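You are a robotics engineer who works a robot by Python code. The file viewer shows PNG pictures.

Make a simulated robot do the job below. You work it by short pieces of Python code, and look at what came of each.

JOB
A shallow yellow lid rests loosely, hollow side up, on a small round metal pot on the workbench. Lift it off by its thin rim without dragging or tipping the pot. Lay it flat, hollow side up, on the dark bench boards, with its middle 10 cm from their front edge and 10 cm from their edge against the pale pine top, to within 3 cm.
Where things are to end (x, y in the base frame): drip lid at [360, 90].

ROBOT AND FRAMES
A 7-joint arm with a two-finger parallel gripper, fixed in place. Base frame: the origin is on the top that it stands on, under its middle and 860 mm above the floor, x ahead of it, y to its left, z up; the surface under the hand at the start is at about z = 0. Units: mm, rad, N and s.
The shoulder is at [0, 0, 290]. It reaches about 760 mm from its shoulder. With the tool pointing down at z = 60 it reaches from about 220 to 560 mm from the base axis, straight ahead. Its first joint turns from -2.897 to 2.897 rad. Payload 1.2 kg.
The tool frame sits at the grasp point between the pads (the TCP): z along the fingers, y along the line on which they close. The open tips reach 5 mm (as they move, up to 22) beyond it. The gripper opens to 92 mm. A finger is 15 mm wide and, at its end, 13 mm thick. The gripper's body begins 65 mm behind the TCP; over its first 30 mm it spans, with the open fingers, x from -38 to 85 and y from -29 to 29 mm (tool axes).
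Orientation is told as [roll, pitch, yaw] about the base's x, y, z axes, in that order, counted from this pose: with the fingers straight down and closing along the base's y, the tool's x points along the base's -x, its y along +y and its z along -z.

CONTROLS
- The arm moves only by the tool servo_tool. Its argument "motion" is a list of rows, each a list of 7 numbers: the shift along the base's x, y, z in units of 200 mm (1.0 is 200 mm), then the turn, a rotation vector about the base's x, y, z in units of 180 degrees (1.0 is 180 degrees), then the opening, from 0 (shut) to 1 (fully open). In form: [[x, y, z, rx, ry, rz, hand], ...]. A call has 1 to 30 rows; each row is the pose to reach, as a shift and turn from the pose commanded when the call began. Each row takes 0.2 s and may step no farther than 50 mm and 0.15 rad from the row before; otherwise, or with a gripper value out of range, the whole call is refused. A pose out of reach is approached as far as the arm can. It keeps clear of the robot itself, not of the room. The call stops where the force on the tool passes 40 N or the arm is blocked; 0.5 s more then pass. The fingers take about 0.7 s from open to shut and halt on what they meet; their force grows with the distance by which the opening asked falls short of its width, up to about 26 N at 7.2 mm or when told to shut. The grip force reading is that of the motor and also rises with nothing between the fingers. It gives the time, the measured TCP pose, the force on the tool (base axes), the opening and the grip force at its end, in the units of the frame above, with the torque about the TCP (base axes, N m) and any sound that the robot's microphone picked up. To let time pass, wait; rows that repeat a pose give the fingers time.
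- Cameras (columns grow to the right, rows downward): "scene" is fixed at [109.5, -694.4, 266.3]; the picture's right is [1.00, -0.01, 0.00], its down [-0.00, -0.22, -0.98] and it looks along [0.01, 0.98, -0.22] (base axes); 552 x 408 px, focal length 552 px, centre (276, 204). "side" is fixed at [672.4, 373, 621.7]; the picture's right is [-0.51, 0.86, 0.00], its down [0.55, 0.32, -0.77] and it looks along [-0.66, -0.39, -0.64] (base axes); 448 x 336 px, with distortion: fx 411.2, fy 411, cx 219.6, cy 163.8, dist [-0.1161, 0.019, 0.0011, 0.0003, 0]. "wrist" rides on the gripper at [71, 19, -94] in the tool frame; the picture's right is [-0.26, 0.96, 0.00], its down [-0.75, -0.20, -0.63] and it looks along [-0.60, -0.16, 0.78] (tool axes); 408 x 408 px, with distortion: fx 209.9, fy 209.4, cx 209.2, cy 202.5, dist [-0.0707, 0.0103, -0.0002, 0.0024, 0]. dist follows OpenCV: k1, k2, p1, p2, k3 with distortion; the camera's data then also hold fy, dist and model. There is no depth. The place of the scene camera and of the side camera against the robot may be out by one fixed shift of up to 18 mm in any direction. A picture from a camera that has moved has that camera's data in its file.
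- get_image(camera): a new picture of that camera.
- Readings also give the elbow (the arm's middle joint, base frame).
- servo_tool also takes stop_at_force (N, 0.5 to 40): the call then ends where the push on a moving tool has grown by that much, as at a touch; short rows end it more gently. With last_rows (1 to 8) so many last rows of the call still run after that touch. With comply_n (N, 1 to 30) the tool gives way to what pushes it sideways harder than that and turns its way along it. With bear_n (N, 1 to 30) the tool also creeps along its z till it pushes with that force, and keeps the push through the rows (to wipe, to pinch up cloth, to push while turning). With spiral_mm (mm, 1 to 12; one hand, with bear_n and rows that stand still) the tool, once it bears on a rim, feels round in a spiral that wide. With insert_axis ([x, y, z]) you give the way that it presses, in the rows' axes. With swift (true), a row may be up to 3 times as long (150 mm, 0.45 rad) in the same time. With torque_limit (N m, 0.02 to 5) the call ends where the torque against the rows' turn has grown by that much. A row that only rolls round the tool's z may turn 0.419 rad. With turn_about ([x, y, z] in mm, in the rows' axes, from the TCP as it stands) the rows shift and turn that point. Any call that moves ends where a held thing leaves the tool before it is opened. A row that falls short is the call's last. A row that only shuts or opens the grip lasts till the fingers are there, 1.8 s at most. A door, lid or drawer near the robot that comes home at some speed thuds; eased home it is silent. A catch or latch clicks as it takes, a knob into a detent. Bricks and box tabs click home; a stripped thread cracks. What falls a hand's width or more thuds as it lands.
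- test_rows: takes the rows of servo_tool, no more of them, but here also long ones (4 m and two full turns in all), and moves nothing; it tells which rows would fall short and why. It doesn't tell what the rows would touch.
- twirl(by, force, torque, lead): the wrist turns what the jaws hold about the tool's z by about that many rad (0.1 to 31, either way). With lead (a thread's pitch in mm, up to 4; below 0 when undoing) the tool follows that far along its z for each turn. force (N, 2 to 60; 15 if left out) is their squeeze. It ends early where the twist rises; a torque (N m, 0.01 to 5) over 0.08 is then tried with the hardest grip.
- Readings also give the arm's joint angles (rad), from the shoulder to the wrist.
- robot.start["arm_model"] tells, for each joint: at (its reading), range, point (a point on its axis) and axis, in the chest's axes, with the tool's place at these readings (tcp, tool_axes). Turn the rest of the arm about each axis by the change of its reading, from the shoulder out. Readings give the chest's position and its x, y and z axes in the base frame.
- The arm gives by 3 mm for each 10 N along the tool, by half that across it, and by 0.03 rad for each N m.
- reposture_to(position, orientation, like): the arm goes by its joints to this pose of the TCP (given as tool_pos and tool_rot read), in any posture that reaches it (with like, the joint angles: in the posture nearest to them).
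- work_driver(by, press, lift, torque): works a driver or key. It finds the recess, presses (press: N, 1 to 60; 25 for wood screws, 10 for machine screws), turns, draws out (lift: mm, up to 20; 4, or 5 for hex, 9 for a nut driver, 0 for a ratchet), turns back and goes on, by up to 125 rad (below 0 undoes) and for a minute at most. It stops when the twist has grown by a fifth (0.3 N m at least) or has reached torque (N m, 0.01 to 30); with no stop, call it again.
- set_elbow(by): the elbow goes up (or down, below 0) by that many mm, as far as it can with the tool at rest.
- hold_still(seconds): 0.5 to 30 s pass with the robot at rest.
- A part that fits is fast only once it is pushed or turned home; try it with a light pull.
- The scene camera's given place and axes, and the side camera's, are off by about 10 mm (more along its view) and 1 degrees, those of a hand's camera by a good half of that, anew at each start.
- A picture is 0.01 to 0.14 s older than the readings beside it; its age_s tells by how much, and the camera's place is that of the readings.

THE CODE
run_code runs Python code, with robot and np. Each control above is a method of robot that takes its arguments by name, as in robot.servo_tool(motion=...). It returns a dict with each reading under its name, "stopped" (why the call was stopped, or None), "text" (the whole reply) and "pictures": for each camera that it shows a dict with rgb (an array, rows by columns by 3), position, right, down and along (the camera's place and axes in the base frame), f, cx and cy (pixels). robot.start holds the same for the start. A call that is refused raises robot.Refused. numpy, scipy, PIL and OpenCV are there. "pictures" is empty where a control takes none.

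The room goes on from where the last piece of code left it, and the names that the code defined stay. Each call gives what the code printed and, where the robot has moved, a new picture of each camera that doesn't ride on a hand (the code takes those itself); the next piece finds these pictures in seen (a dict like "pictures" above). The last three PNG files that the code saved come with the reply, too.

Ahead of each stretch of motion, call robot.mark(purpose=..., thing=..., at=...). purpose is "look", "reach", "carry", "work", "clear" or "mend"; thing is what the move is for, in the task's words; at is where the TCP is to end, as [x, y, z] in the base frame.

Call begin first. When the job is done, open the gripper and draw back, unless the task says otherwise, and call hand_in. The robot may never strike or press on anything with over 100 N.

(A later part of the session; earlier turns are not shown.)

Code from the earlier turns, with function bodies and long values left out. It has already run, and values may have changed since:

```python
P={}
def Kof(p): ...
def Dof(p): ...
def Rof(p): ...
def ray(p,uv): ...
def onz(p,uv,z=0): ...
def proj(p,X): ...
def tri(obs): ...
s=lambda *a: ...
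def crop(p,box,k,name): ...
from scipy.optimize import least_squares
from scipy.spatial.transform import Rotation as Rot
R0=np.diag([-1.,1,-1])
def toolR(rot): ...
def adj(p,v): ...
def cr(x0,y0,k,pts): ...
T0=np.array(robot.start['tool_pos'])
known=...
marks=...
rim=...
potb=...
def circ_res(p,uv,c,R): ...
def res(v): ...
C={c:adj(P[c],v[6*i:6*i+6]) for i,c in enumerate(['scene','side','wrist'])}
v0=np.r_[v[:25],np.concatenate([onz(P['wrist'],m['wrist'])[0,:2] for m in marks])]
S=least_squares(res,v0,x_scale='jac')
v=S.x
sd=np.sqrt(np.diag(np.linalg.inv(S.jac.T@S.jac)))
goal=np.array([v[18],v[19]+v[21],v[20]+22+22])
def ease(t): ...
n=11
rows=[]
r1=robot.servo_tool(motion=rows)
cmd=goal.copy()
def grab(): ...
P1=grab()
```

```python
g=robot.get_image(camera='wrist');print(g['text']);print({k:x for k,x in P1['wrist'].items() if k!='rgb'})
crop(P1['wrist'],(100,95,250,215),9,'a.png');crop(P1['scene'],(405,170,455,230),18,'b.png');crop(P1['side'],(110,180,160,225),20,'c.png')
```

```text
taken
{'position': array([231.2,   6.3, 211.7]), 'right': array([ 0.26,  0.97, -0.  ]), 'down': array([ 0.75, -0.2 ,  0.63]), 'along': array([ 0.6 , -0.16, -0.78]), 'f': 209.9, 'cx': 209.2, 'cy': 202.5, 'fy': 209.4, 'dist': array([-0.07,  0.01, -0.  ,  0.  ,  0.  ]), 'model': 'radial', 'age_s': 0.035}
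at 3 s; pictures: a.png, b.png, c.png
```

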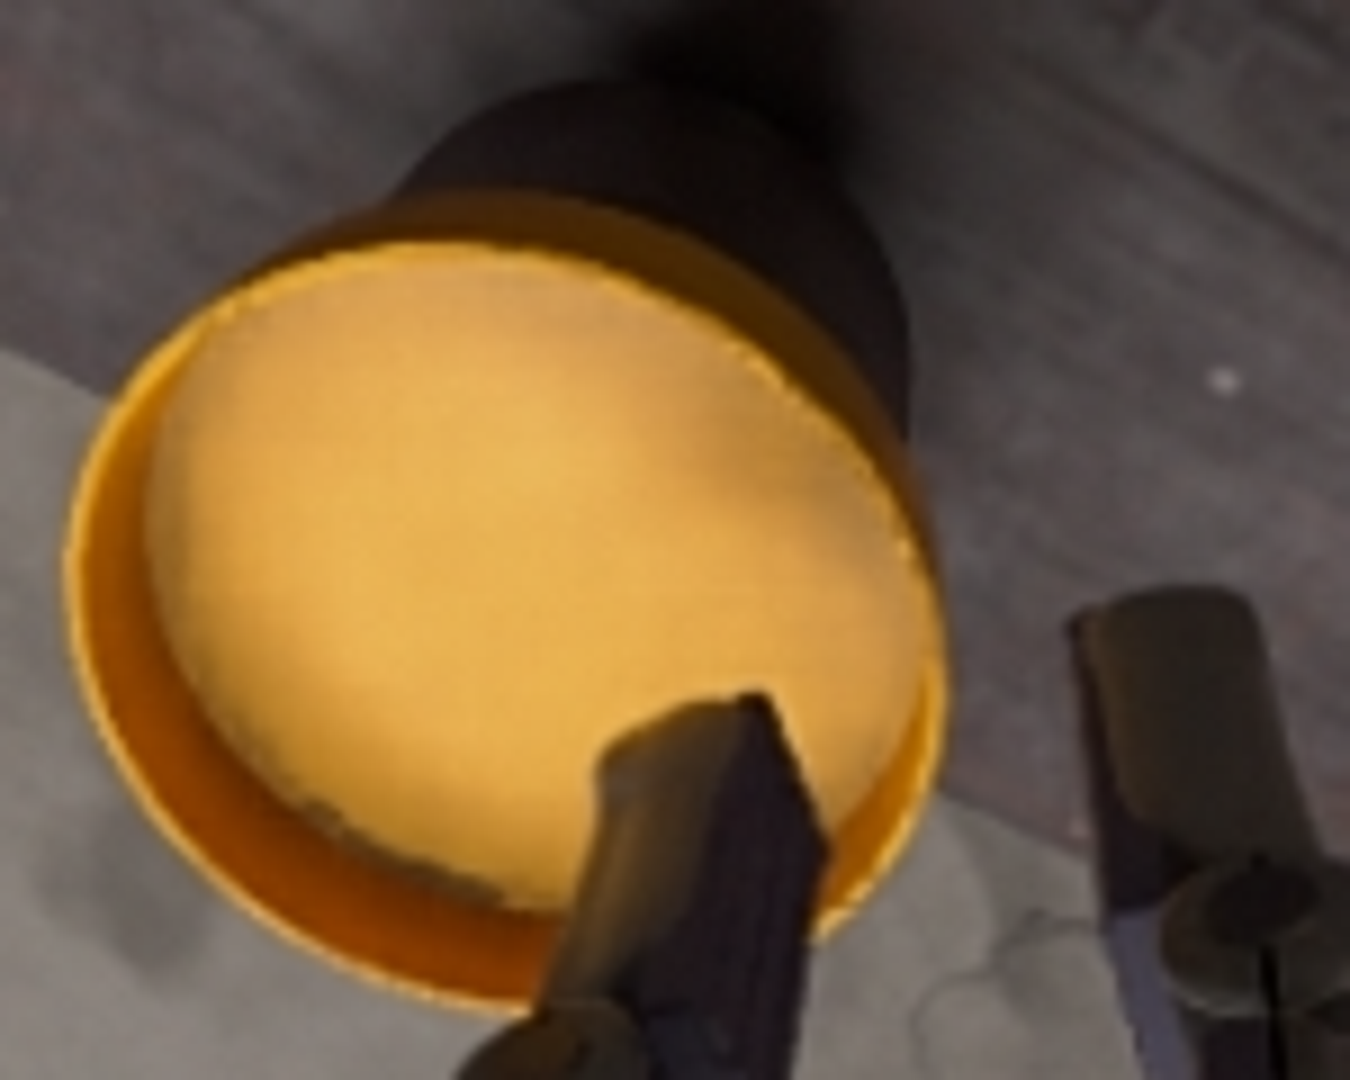

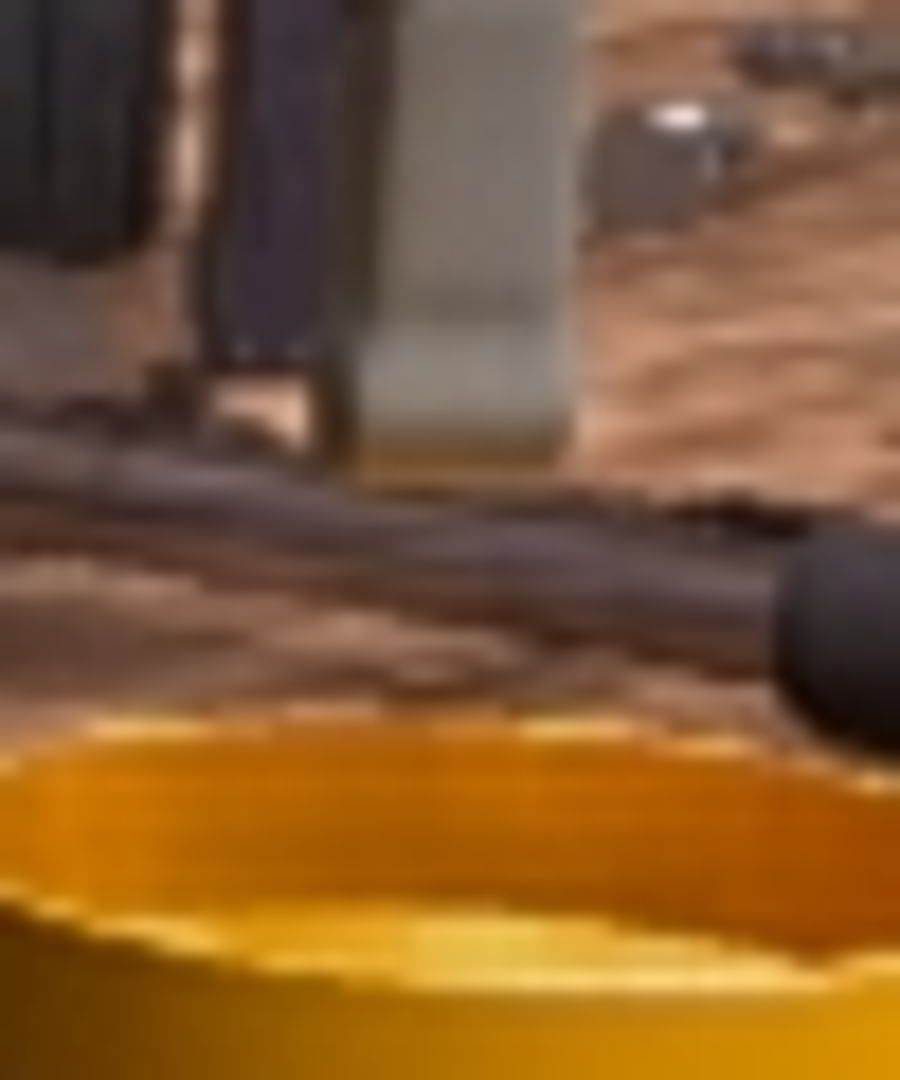

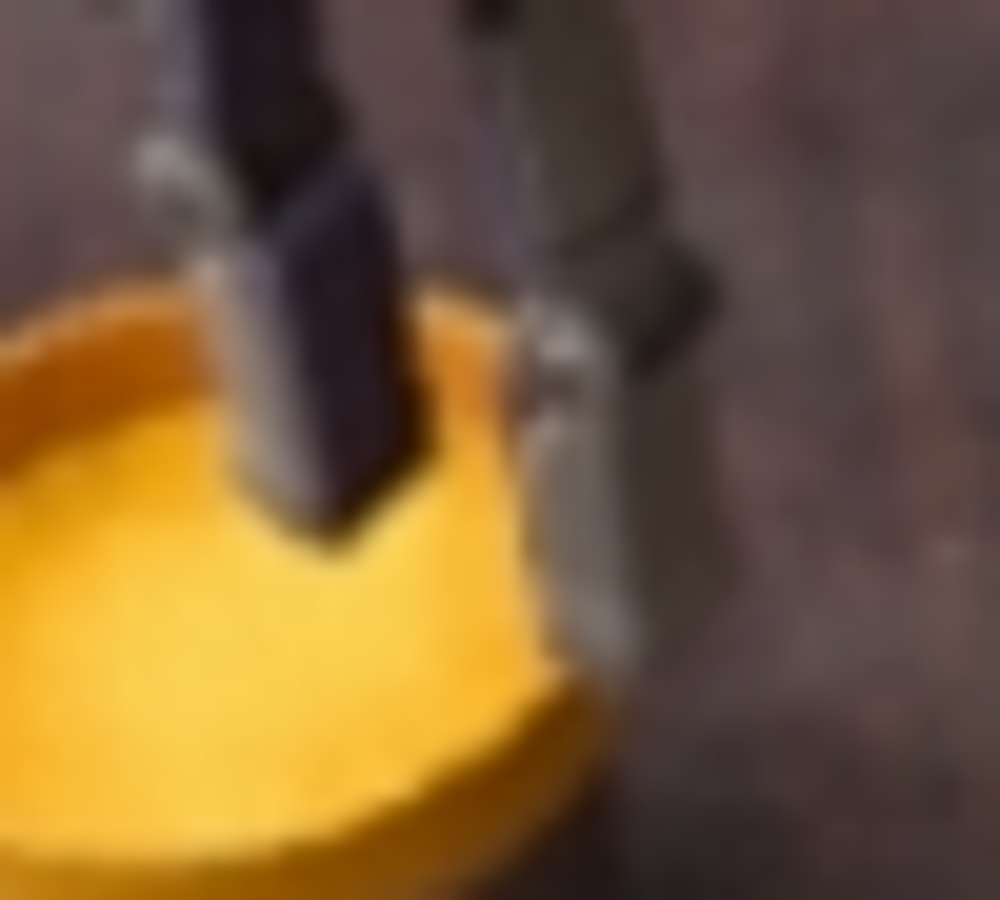

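```python
Rc=Rof(P['wrist'])@toolR(robot.start['tool_rot'])   # cam axes in tool frame
def wcam(T,rot,m):
    Rt=toolR(rot);q=dict(P['wrist']);q['position']=T+Rt@np.array([71,19,-94.]);q['right'],q['down'],q['along']=Rc@Rt.T
    return adj(q,m)
rim1=cr(100,95,9,[72,560,95,440,160,358,230,305,330,262,440,247,560,258,680,305,780,378,860,460,915,560,938,680,915,800,870,885,825,930,500,1003,400,985,300,935,200,855,130,765,85,660])
floor1=cr(100,95,9,[147,500,160,590,205,685,280,785,400,870,520,912,850,815,895,750,160,410])
bot1=cr(100,95,9,[400,203,500,188,600,200,700,240,790,310,860,390])
botS=cr(385,195,10,[200,360,300,398,420,417,540,423,660,416,740,395])
pot1=cr(100,95,9,[450,135,520,95,600,80,860,215,900,290])
m1={0:s(1054,440),2:s(915,619),3:s(1123,496),7:s(940,704)}
T1=np.array(r1['tool_pos']);nm=len(marks);o=25+2*nm
def unpack(v):
    Ta,ra,Tb,rb=v[o:o+3],v[o+3:o+6],v[o+6:o+9],v[o+9:o+12]
    C={'scene':adj(P['scene'],v[:6]),'side':adj(P['side'],v[6:12]),'wrist':wcam(Ta,ra,v[12:18]),'w1':wcam(Tb,rb,v[12:18])}
    return C,Ta,ra,Tb,rb
def res2(v,show=False):
    C,Ta,ra,Tb,rb=unpack(v);dep,hw,zf,zb,th=v[o+12:o+17]
    r=[v[0:3]/14,v[3:6]/.8,v[6:9]/14,v[9:12]/.8,v[12:15]/4,v[15:18]/.5]
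    r+=[(Ta-T0)/1.2,(Tb-T1)/1.2,(Ta+[-71,19,94]-P['wrist']['position'])/1.2,(Tb+[-71,19,94]-P1['wrist']['position'])/1.2,(ra-robot.start['tool_rot'])/.003,(rb-r1['tool_rot'])/.003,[(hw-10.7)/.7,(th-1.6)/.3]]
    for c,X,uv in known: r.append((proj(C[c],Ta+toolR(ra)@R0@(X-T0))[0]-np.ravel(uv))/.7)
    tip=lambda a,b:Tb+toolR(rb)@R0@np.array([a*7.5,b*hw,-dep])
    k1=[('w1',tip(-1,-1),cr(100,95,9,[765,690])),('w1',tip(1,-1),cr(100,95,9,[833,850])),('w1',tip(-1,1),cr(100,95,9,[1065,620])),
        ('side',tip(1,-1),cr(110,180,20,[338,560])),('side',tip(-1,-1),cr(110,180,20,[442,455])),('side',tip(1,1),cr(110,180,20,[548,655])),
        ('scene',tip(-1,1),cr(405,170,18,[210,372])),('scene',tip(-1,-1),cr(405,170,18,[305,455]))]
    for c,X,uv in k1:
        e=proj(C[c],X)[0]-np.ravel(uv);r.append(e/.6)
        if show: print(c,e)
    lid=v[18:21]
    for c in rim: r.append(circ_res(C[c],rim[c],lid,v[21])/.5); r.append(circ_res(C[c],potb[c],np.r_[v[22:24],0],v[24])/1.2)
    ex=[circ_res(C['w1'],rim1,lid,v[21])/.5,circ_res(C['w1'],floor1,np.r_[lid[:2],zf],v[21]-th/2)/.8,circ_res(C['w1'],bot1,np.r_[lid[:2],zb],v[21]+th/2)/.8,circ_res(C['scene'],botS,np.r_[lid[:2],zb],v[21]+th/2)/.5,circ_res(C['w1'],pot1,np.r_[v[22:24],0],v[24])]
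    if show: print(ex)
    r+=ex
    for i,m in enumerate(marks):
        X=np.r_[v[25+2*i:27+2*i],0]
        for c in m: r.append((proj(C[c],X)[0]-np.ravel(m[c]))/.5)
        if i in m1: r.append((proj(C['w1'],X)[0]-m1[i])/.5)
    return np.concatenate(r)
w0=np.r_[v[:o],T0,0,0,0,T1,0,0,0,21,10.5,62,60,1.6]
S=least_squares(res2,w0,x_scale='jac');w=S.x;cov=np.linalg.inv(S.jac.T@S.jac);sd=np.sqrt(np.diag(cov))
res2(w,True);print(S.cost,w[:18].reshape(3,6));print('lid',w[18:25],sd[18:25]);print(w[o:],sd[o:])
C,Ta,ra,Tb,rb=unpack(w)
print('rim pt - tool',w[18:21]+[0,w[21],0]-Tb,'corner',w[o-2:o])
for idx in ([18],[19,21],[20]):
    a=np.zeros(len(w));a[idx]=1;a[o+6+idx[0]-18]=-1;print(np.sqrt(a@cov@a))
```

```text
w1 [ 0.02 -0.25]
w1 [-0.21  0.42]
w1 [ 0.08 -0.66]
side [ 0.26 -0.06]
side [ 0.52 -0.02]
side [-0.48 -0.15]
scene [0.69 0.4 ]
scene [-0.08 -0.68]
[array([-0.02, -1.49, -0.09,  0.16, -0.27, -0.54, -1.2 , -0.6 ,  0.61,
        0.03, -0.03,  0.17,  0.58, -0.49, -0.61,  0.88, -0.41,  0.34,
        0.75,  0.81,  0.59]), array([ 0.21,  0.47,  1.07,  0.28, -0.42, -1.14, -0.46,  0.18, -0.08]), array([1.49, 0.53, 0.16, 0.45, 1.63, 2.09]), array([ 0.91, -0.47, -0.56, -0.54, -0.68, -0.6 ]), array([-0.28,  0.01,  0.29,  0.11, -0.58])]
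34.6727537382803 [[ -6.77  22.56 -10.5    0.7   -0.17  -0.05]
 [  7.04   0.53  16.04  -0.11   0.3   -0.14]
 [  3.78   1.28   0.34  -0.07   0.2   -0.02]]
lid [300.21 -51.63  74.55  36.67 299.68 -51.29  30.7 ] [0.82 0.81 0.57 0.15 1.1  1.07 0.63]
[343.48 202.93 288.88   0.     0.     0.   302.15 -13.13 119.55  -0.
  -0.     0.    22.52  11.    58.87  60.11   1.19] [0.73 0.73 0.74 0.   0.   0.   0.73 0.73 0.56 0.   0.   0.   0.49 0.22
 0.84 0.65 0.26]
rim pt - tool [ -1.94  -1.83 -45.  ] corner [499.71  98.45]
0.3089287626096327
0.24587589439223234
0.528344210913404
at 3 s; pictures: none, as the robot has not moved
```

```python
d=np.array([-1.9,-2.2,-33.0])
rows=[[d[0]*a/200,d[1]*a/200,d[2]*b/200,0,0,0,0.24] for a,b in [(.3,.13),(.7,.28),(1,.43),(1,.58),(1,.73),(1,.88),(1,1)]]
robot.mark(purpose='reach',thing='yellow lid',at=(cmd+d).tolist())
r2=robot.servo_tool(motion=rows,stop_at_force=3);cmd=cmd+d;print(cmd,r2['stopped'],r2['text'])
P2=grab();print(P2['wrist']['position'])
crop(P2['wrist'],(80,95,260,245),7,'a.png');crop(P2['scene'],(385,180,485,290),9,'b.png');crop(P2['side'],(90,175,165,255),12,'c.png')
```

```text
[299.7  -14.57  85.86] None time: 4.8
tool_pos: [300.3, -16.1, 84.2]
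tool_rot: [-0.002, -0.002, 0.003]
ft_force: [0.2, 0.0, 0.6]
ft_torque: [-0.01, 0.01, 0.03]
gripper_width: 21.0
finger_force: 0.1
joint angles: [-0.127, 0.552, -0.232, 2.236, -0.127, 0.361, -0.026]
elbow: [175.5, 14.8, 521.3]
joints allow a turn about the tool's z of: [2.967, -2.967]
chest position: [-0.8, 0.3, 289.3]
chest axes: [[1.0, 0.0, 0.0], [0.0, 1.0, 0.0], [0.0, 0.0, 1.0]]
[227.8   4.4 178.7]
at 5 s; pictures: scene, side, a.png, b.png, c.png
```

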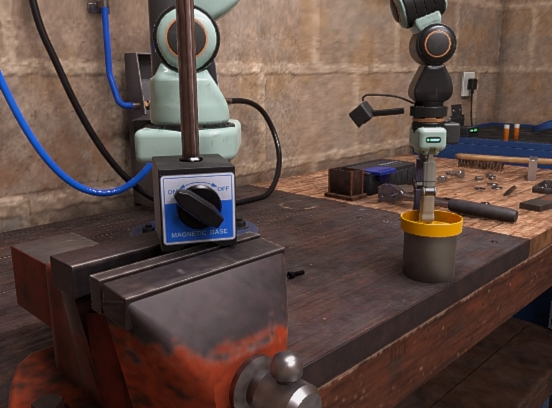

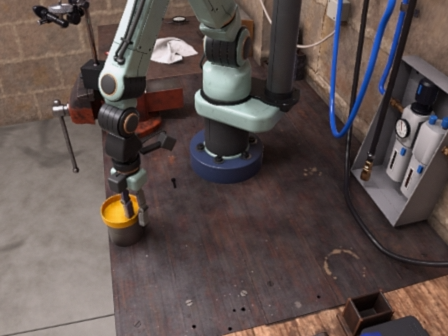

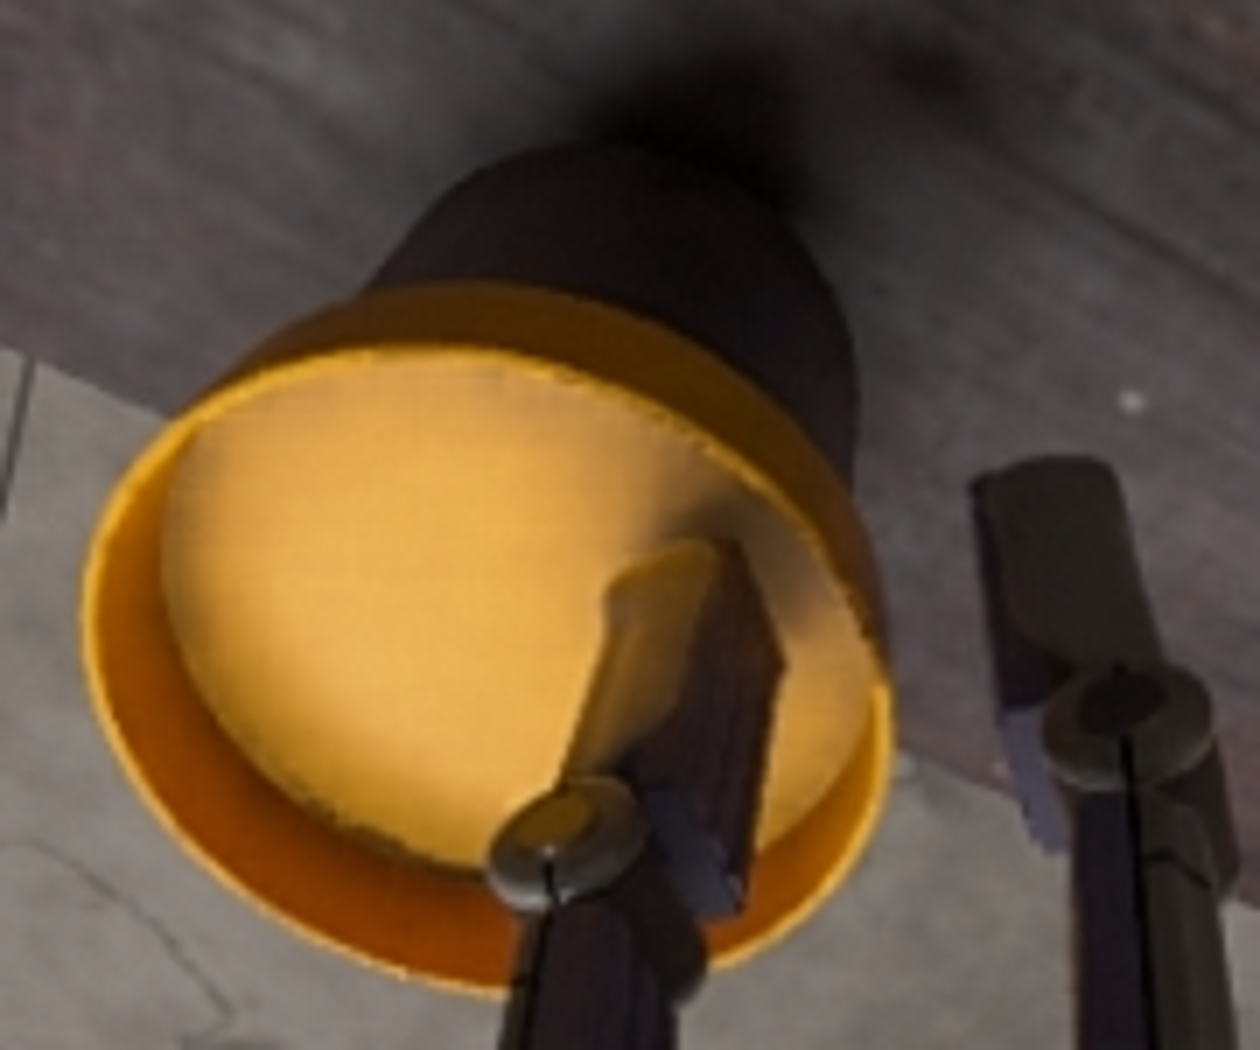

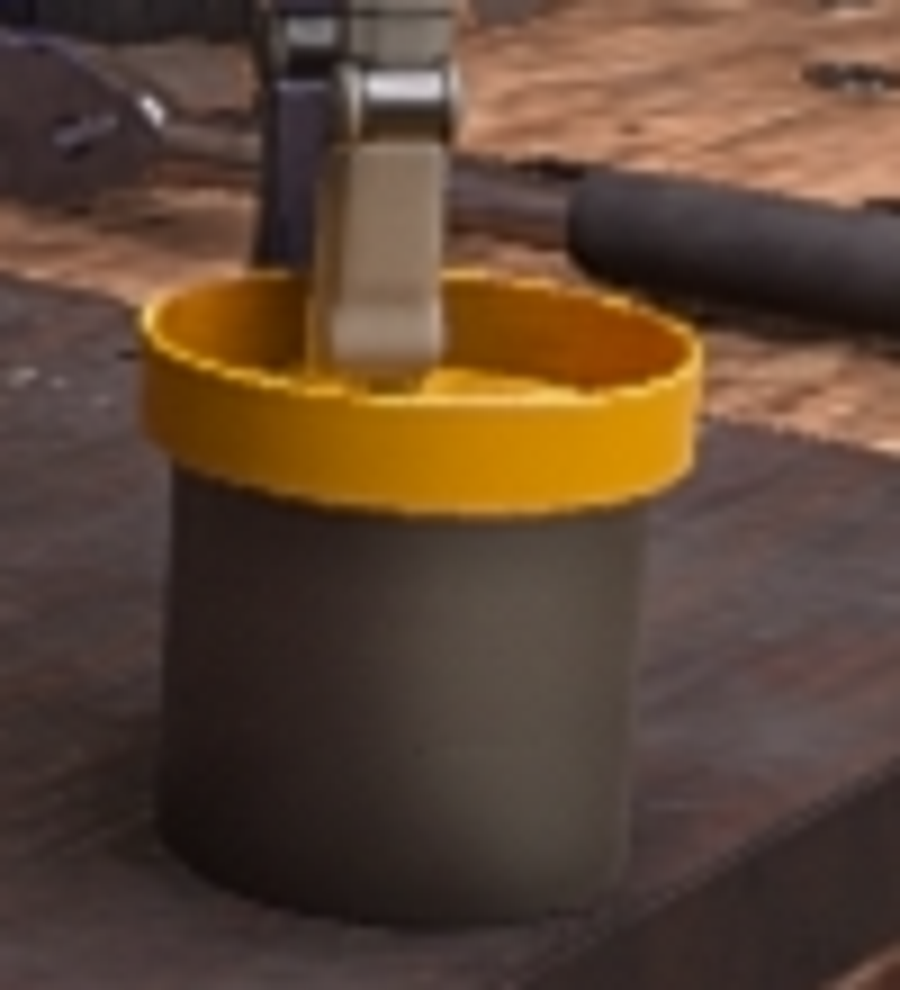

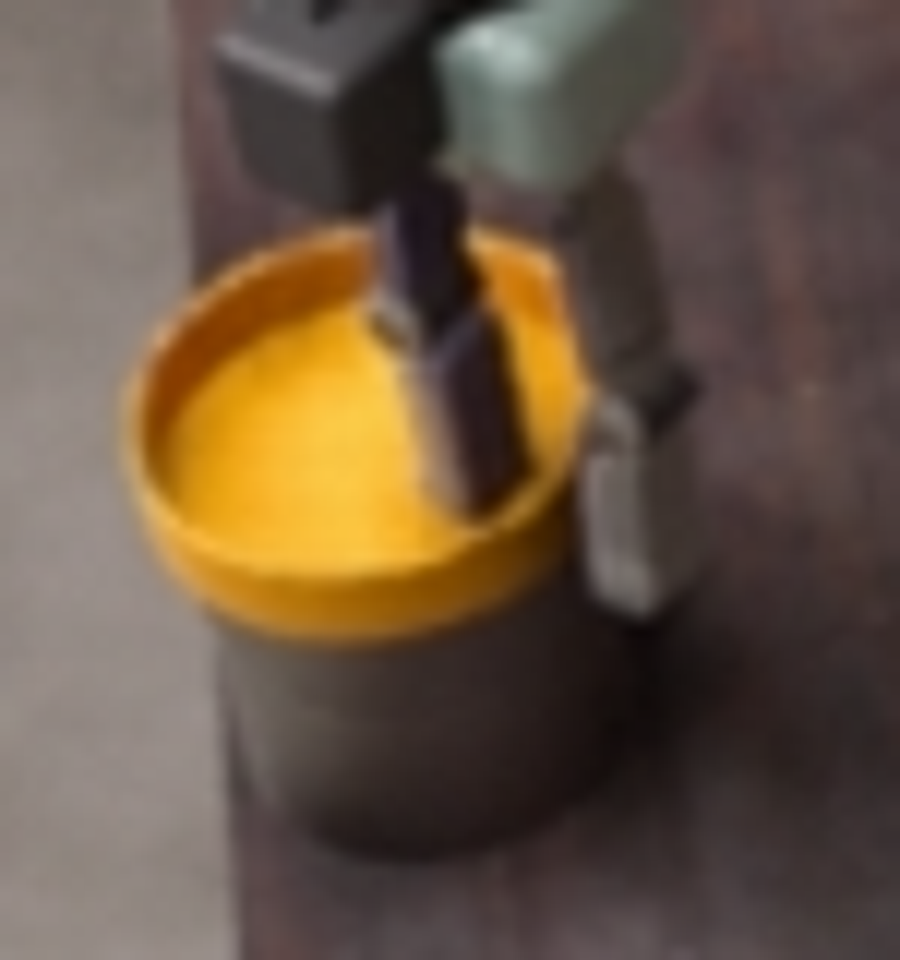

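```python
rim2=cr(80,95,7,[90,610,110,515,165,445,250,385,340,356,440,351,540,366,640,406,730,462,810,540,860,620,884,720,865,820,810,905,730,960,480,990,400,975,300,930,200,850,130,755])
def lid_rel(uv):
    c=wcam(np.zeros(3),[0,0,0],w[12:18])
    q=least_squares(lambda x:circ_res(c,uv,x,w[21]),[0,-36,-12.]);return q.x,np.abs(q.fun).max()
x,e=lid_rel(rim2);print(x,x[1]+w[21],e)
if abs(x[0])<2 and abs(x[1]+w[21]-.4)<1.2 and -15<x[2]<-10:
    robot.mark(purpose='reach',thing='yellow lid',at=cmd.tolist())
    r3=robot.servo_tool(motion=[[0,0,0,0,0,0,0]]);print(r3['stopped'],r3['text'])
    P3=grab()
    crop(P3['wrist'],(80,95,260,245),7,'a.png');crop(P3['scene'],(385,180,485,290),9,'b.png');crop(P3['side'],(90,175,165,255),12,'c.png')
```

```text
[  0.47 -37.01 -12.68] -0.3371621990746547 0.8241709670086207
None time: 5.7
tool_pos: [298.6, -15.3, 86.5]
tool_rot: [-0.005, -0.001, 0.002]
ft_force: [-0.8, -0.9, 2.5]
mean force: [-0.05, -0.25, 2.13]
ft_torque: [-0.05, 0.01, -0.03]
gripper_width: 3.9
finger_force: 23.1
joint angles: [-0.129, 0.55, -0.232, 2.236, -0.126, 0.365, -0.026]
elbow: [175.5, 14.8, 521.3]
joints allow a turn about the tool's z of: [2.967, -2.967]
chest position: [-0.8, 0.3, 289.3]
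chest axes: [[1.0, 0.0, 0.0], [0.0, 1.0, 0.0], [0.0, 0.0, 1.0]]
at 6 s; pictures: scene, side, a.png, b.png, c.png
```

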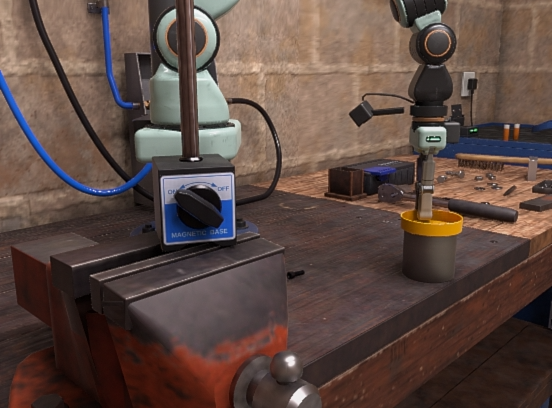

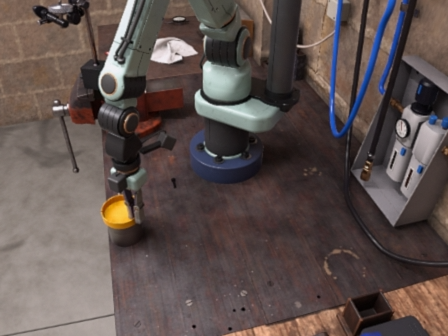

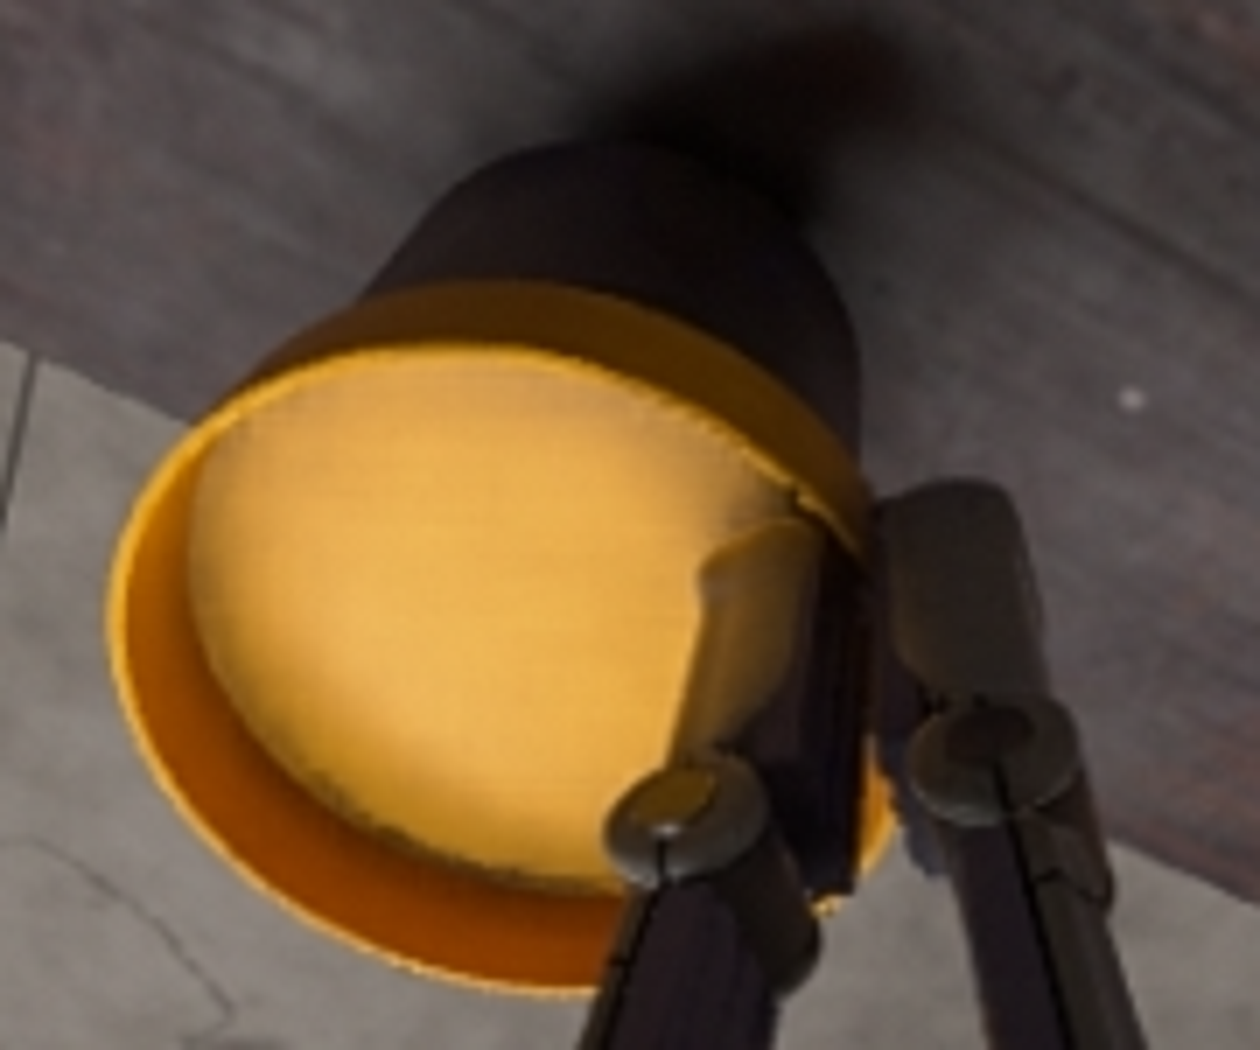

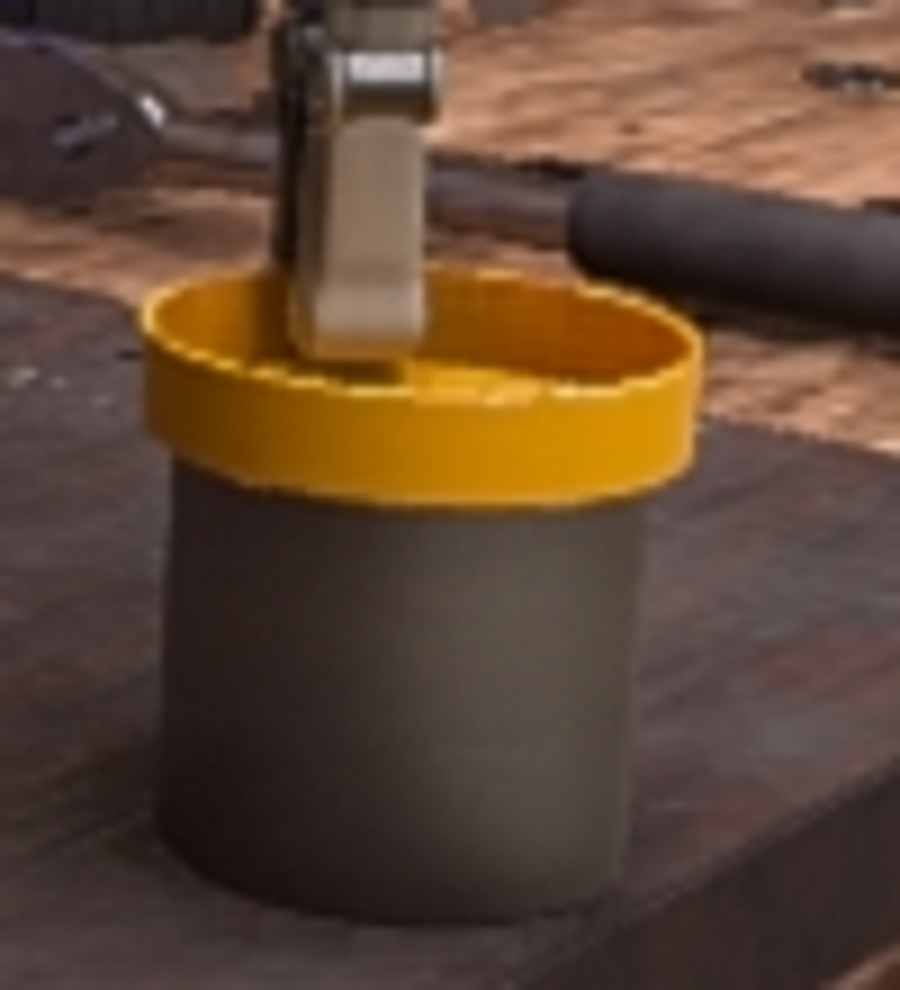

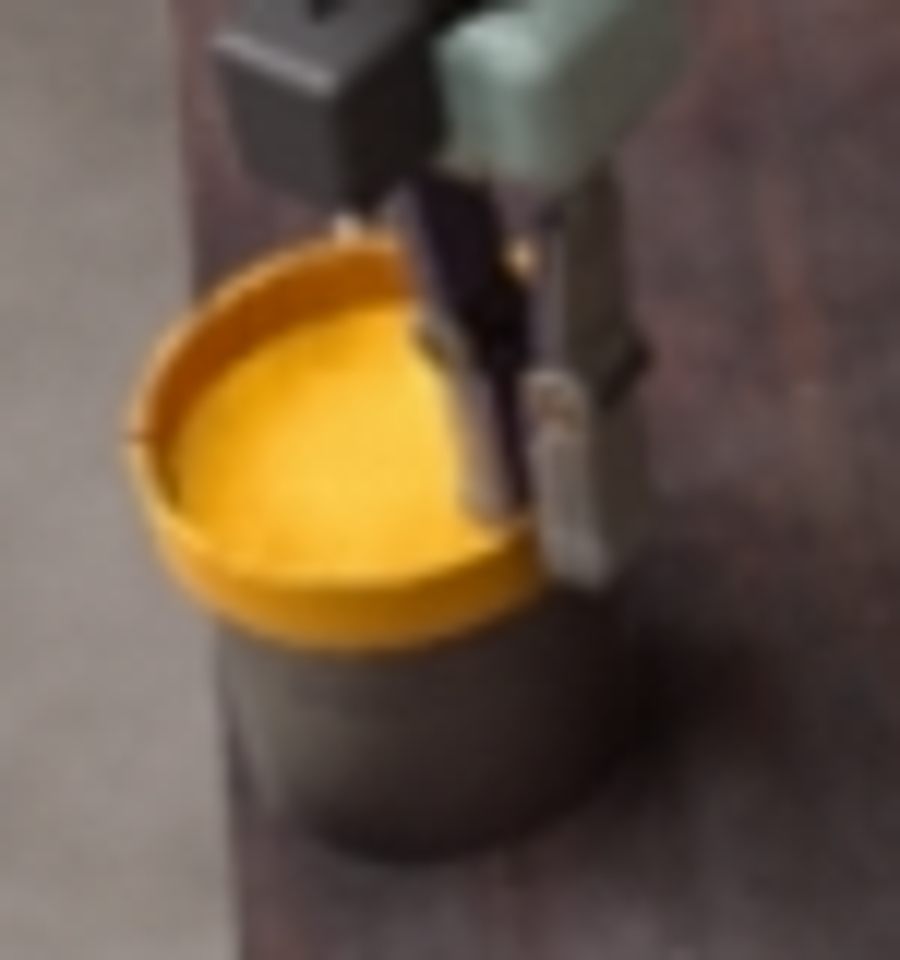

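```python
goal=np.array([359.0,128.0,38.0]);d=goal-cmd
prof=[(0,3),(0,10),(0,20),(.04,29),(.14,34),(.30,35),(.48,32),(.66,22),(.81,6),(.92,-13),(.98,-30),(1,-42),(1,d[2])]
rows=[[d[0]*a/200,d[1]*a/200,z/200,0,0,0,0] for a,z in prof]
print(robot.test_rows(motion=rows)['text'])
robot.mark(purpose='carry',thing='yellow lid',at=[359.0,128.0,26.0])
r4=robot.servo_tool(motion=rows);cmd=goal.copy();print(r4['stopped'],r4['text'])
P4=grab()
crop(P4['wrist'],(0,0,408,408),3,'a.png');crop(P4['scene'],(375,180,495,300),8,'b.png');crop(P4['side'],(90,185,230,325),7,'c.png')
```

```text
every row is in reach
None time: 8.7
tool_pos: [358.1, 125.5, 38.3]
tool_rot: [-0.003, -0.001, 0.002]
ft_force: [0.5, -0.4, 0.0]
ft_torque: [0.04, 0.0, 0.0]
gripper_width: 3.0
finger_force: 23.1
joint angles: [-0.36, 0.829, -0.031, 1.857, -0.024, 0.454, 0.347]
elbow: [218.2, 78.3, 462.7]
joints allow a turn about the tool's z of: [2.793, -3.665]
chest position: [-0.8, 0.3, 289.3]
chest axes: [[1.0, 0.0, 0.0], [0.0, 1.0, 0.0], [0.0, 0.0, 1.0]]
at 9 s; pictures: scene, side, a.png, b.png, c.png
```

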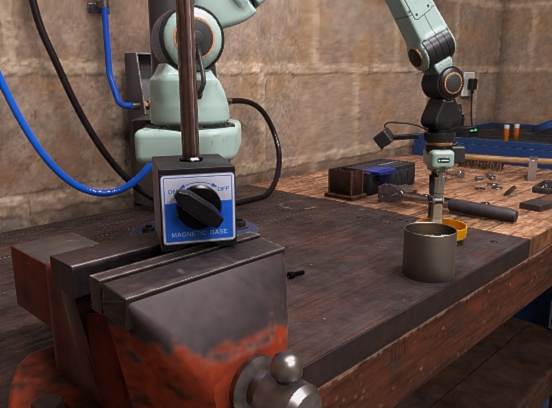

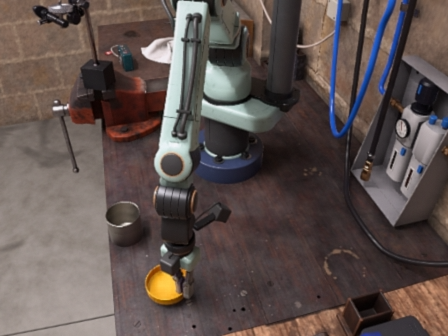

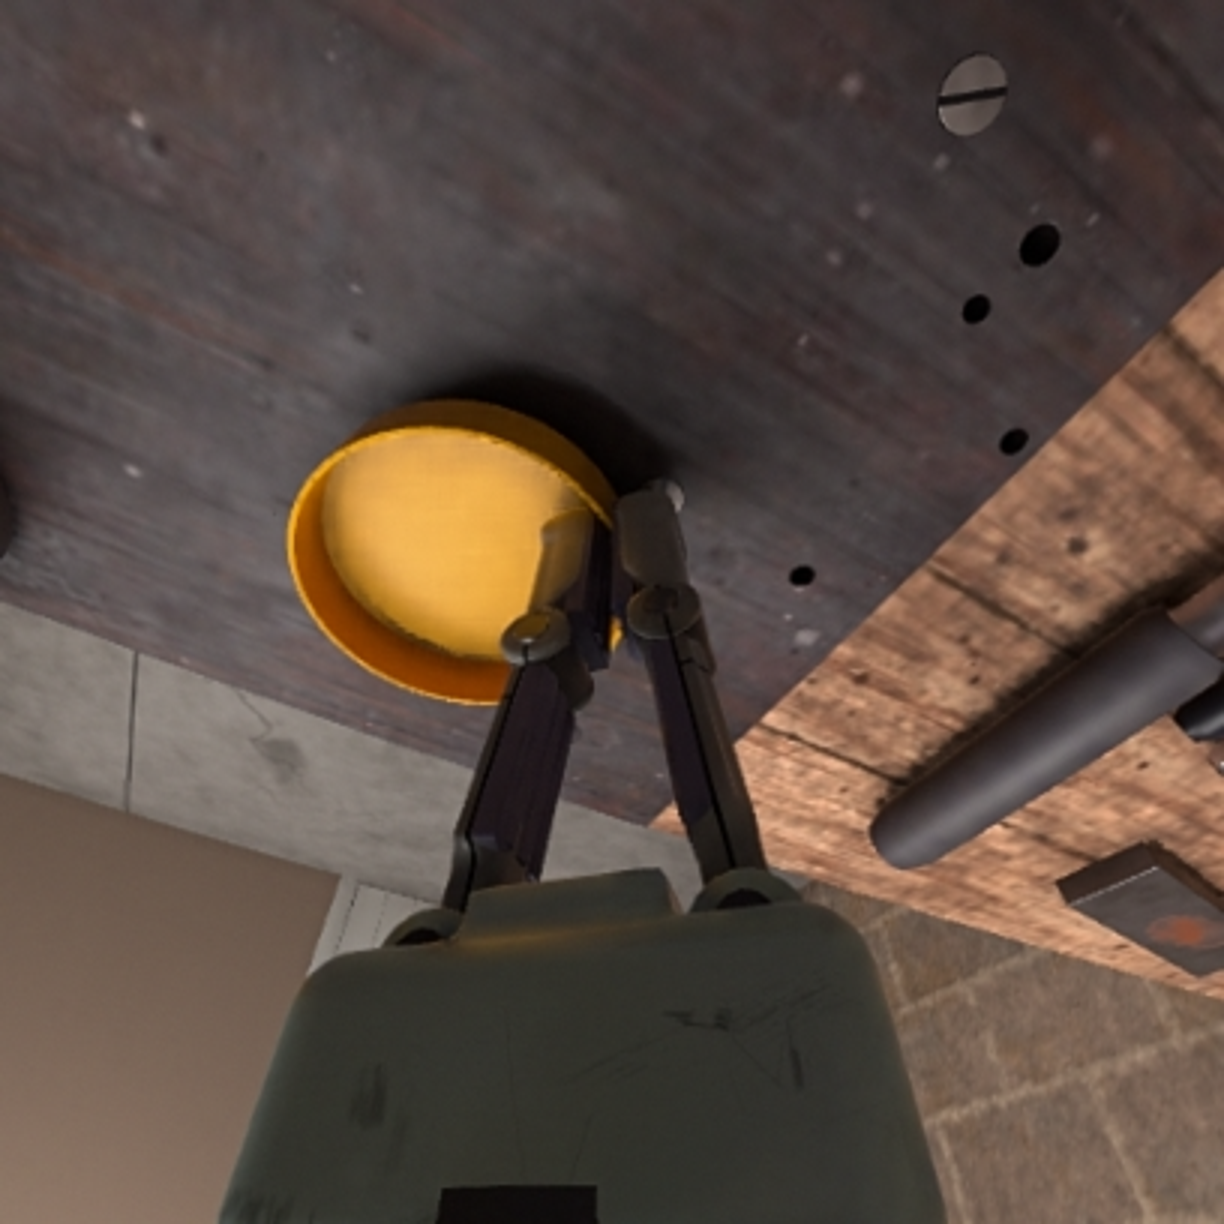

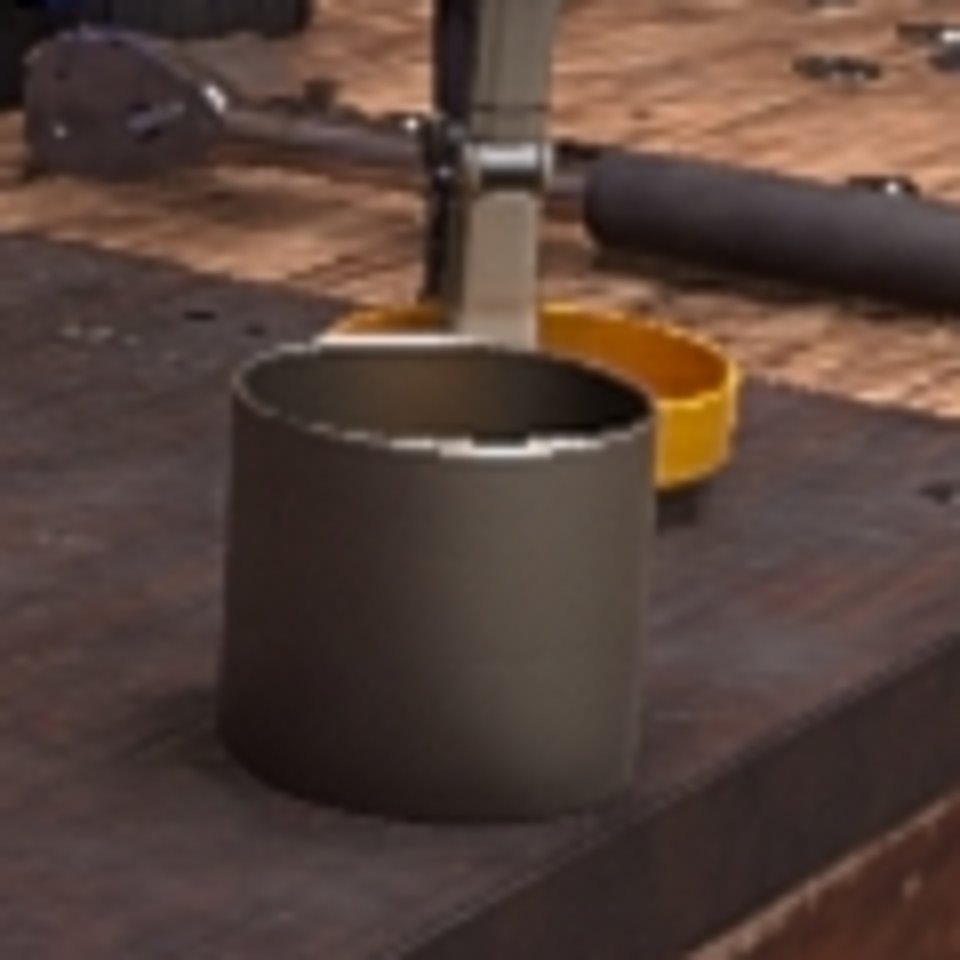

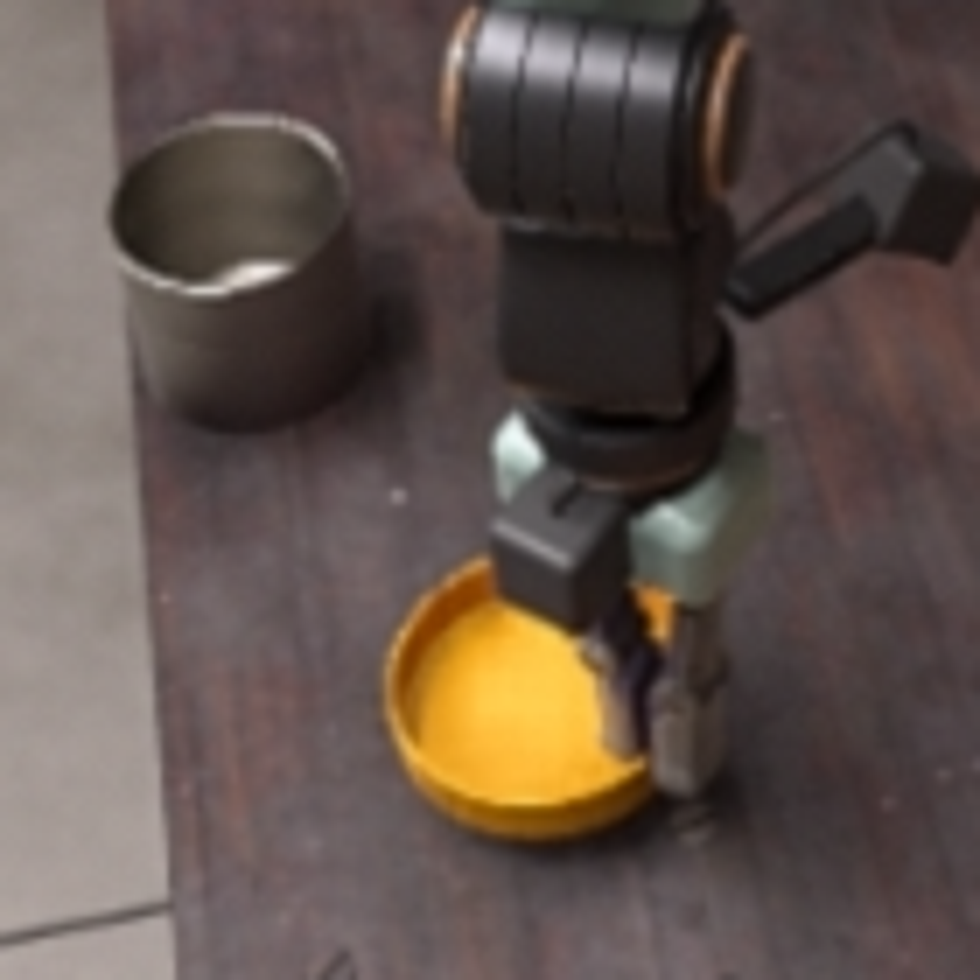

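```python
rows=[[0,0,-z/200,0,0,0,0] for z in [4,7.5,9.5,11,12,13,14,15,16]]
robot.mark(purpose='carry',thing='yellow lid',at=[359.0,128.0,26.0])
r5=robot.servo_tool(motion=rows,stop_at_force=2);print(r5['stopped'],r5['text'])
P5=grab()
crop(P5['wrist'],(80,95,260,245),7,'a.png');crop(P5['scene'],(375,180,495,300),8,'b.png');crop(P5['side'],(130,245,210,325),12,'c.png')
```

```text
stopped in row 7: the force on the tool changed by as much as was asked; the commanded pose now lies on the row's line, as far along as the tool got time: 10.5
tool_pos: [358.0, 127.1, 27.1]
tool_rot: [-0.005, -0.003, 0.002]
ft_force: [0.5, -0.2, 0.8]
ft_torque: [-0.08, -0.05, -0.01]
gripper_width: 3.0
finger_force: 22.9
joint angles: [-0.361, 0.864, -0.03, 1.847, -0.021, 0.431, 0.349]
elbow: [222.5, 84.7, 457.1]
joints allow a turn about the tool's z of: [2.967, -3.665]
chest position: [-0.8, 0.3, 289.3]
chest axes: [[1.0, 0.0, 0.0], [0.0, 1.0, 0.0], [0.0, 0.0, 1.0]]
stopped in row 7: the force on the tool changed by as much as was asked; the commanded pose now lies on the row's line, as far along as the tool got
at 11 s; pictures: scene, side, a.png, b.png, c.png
```

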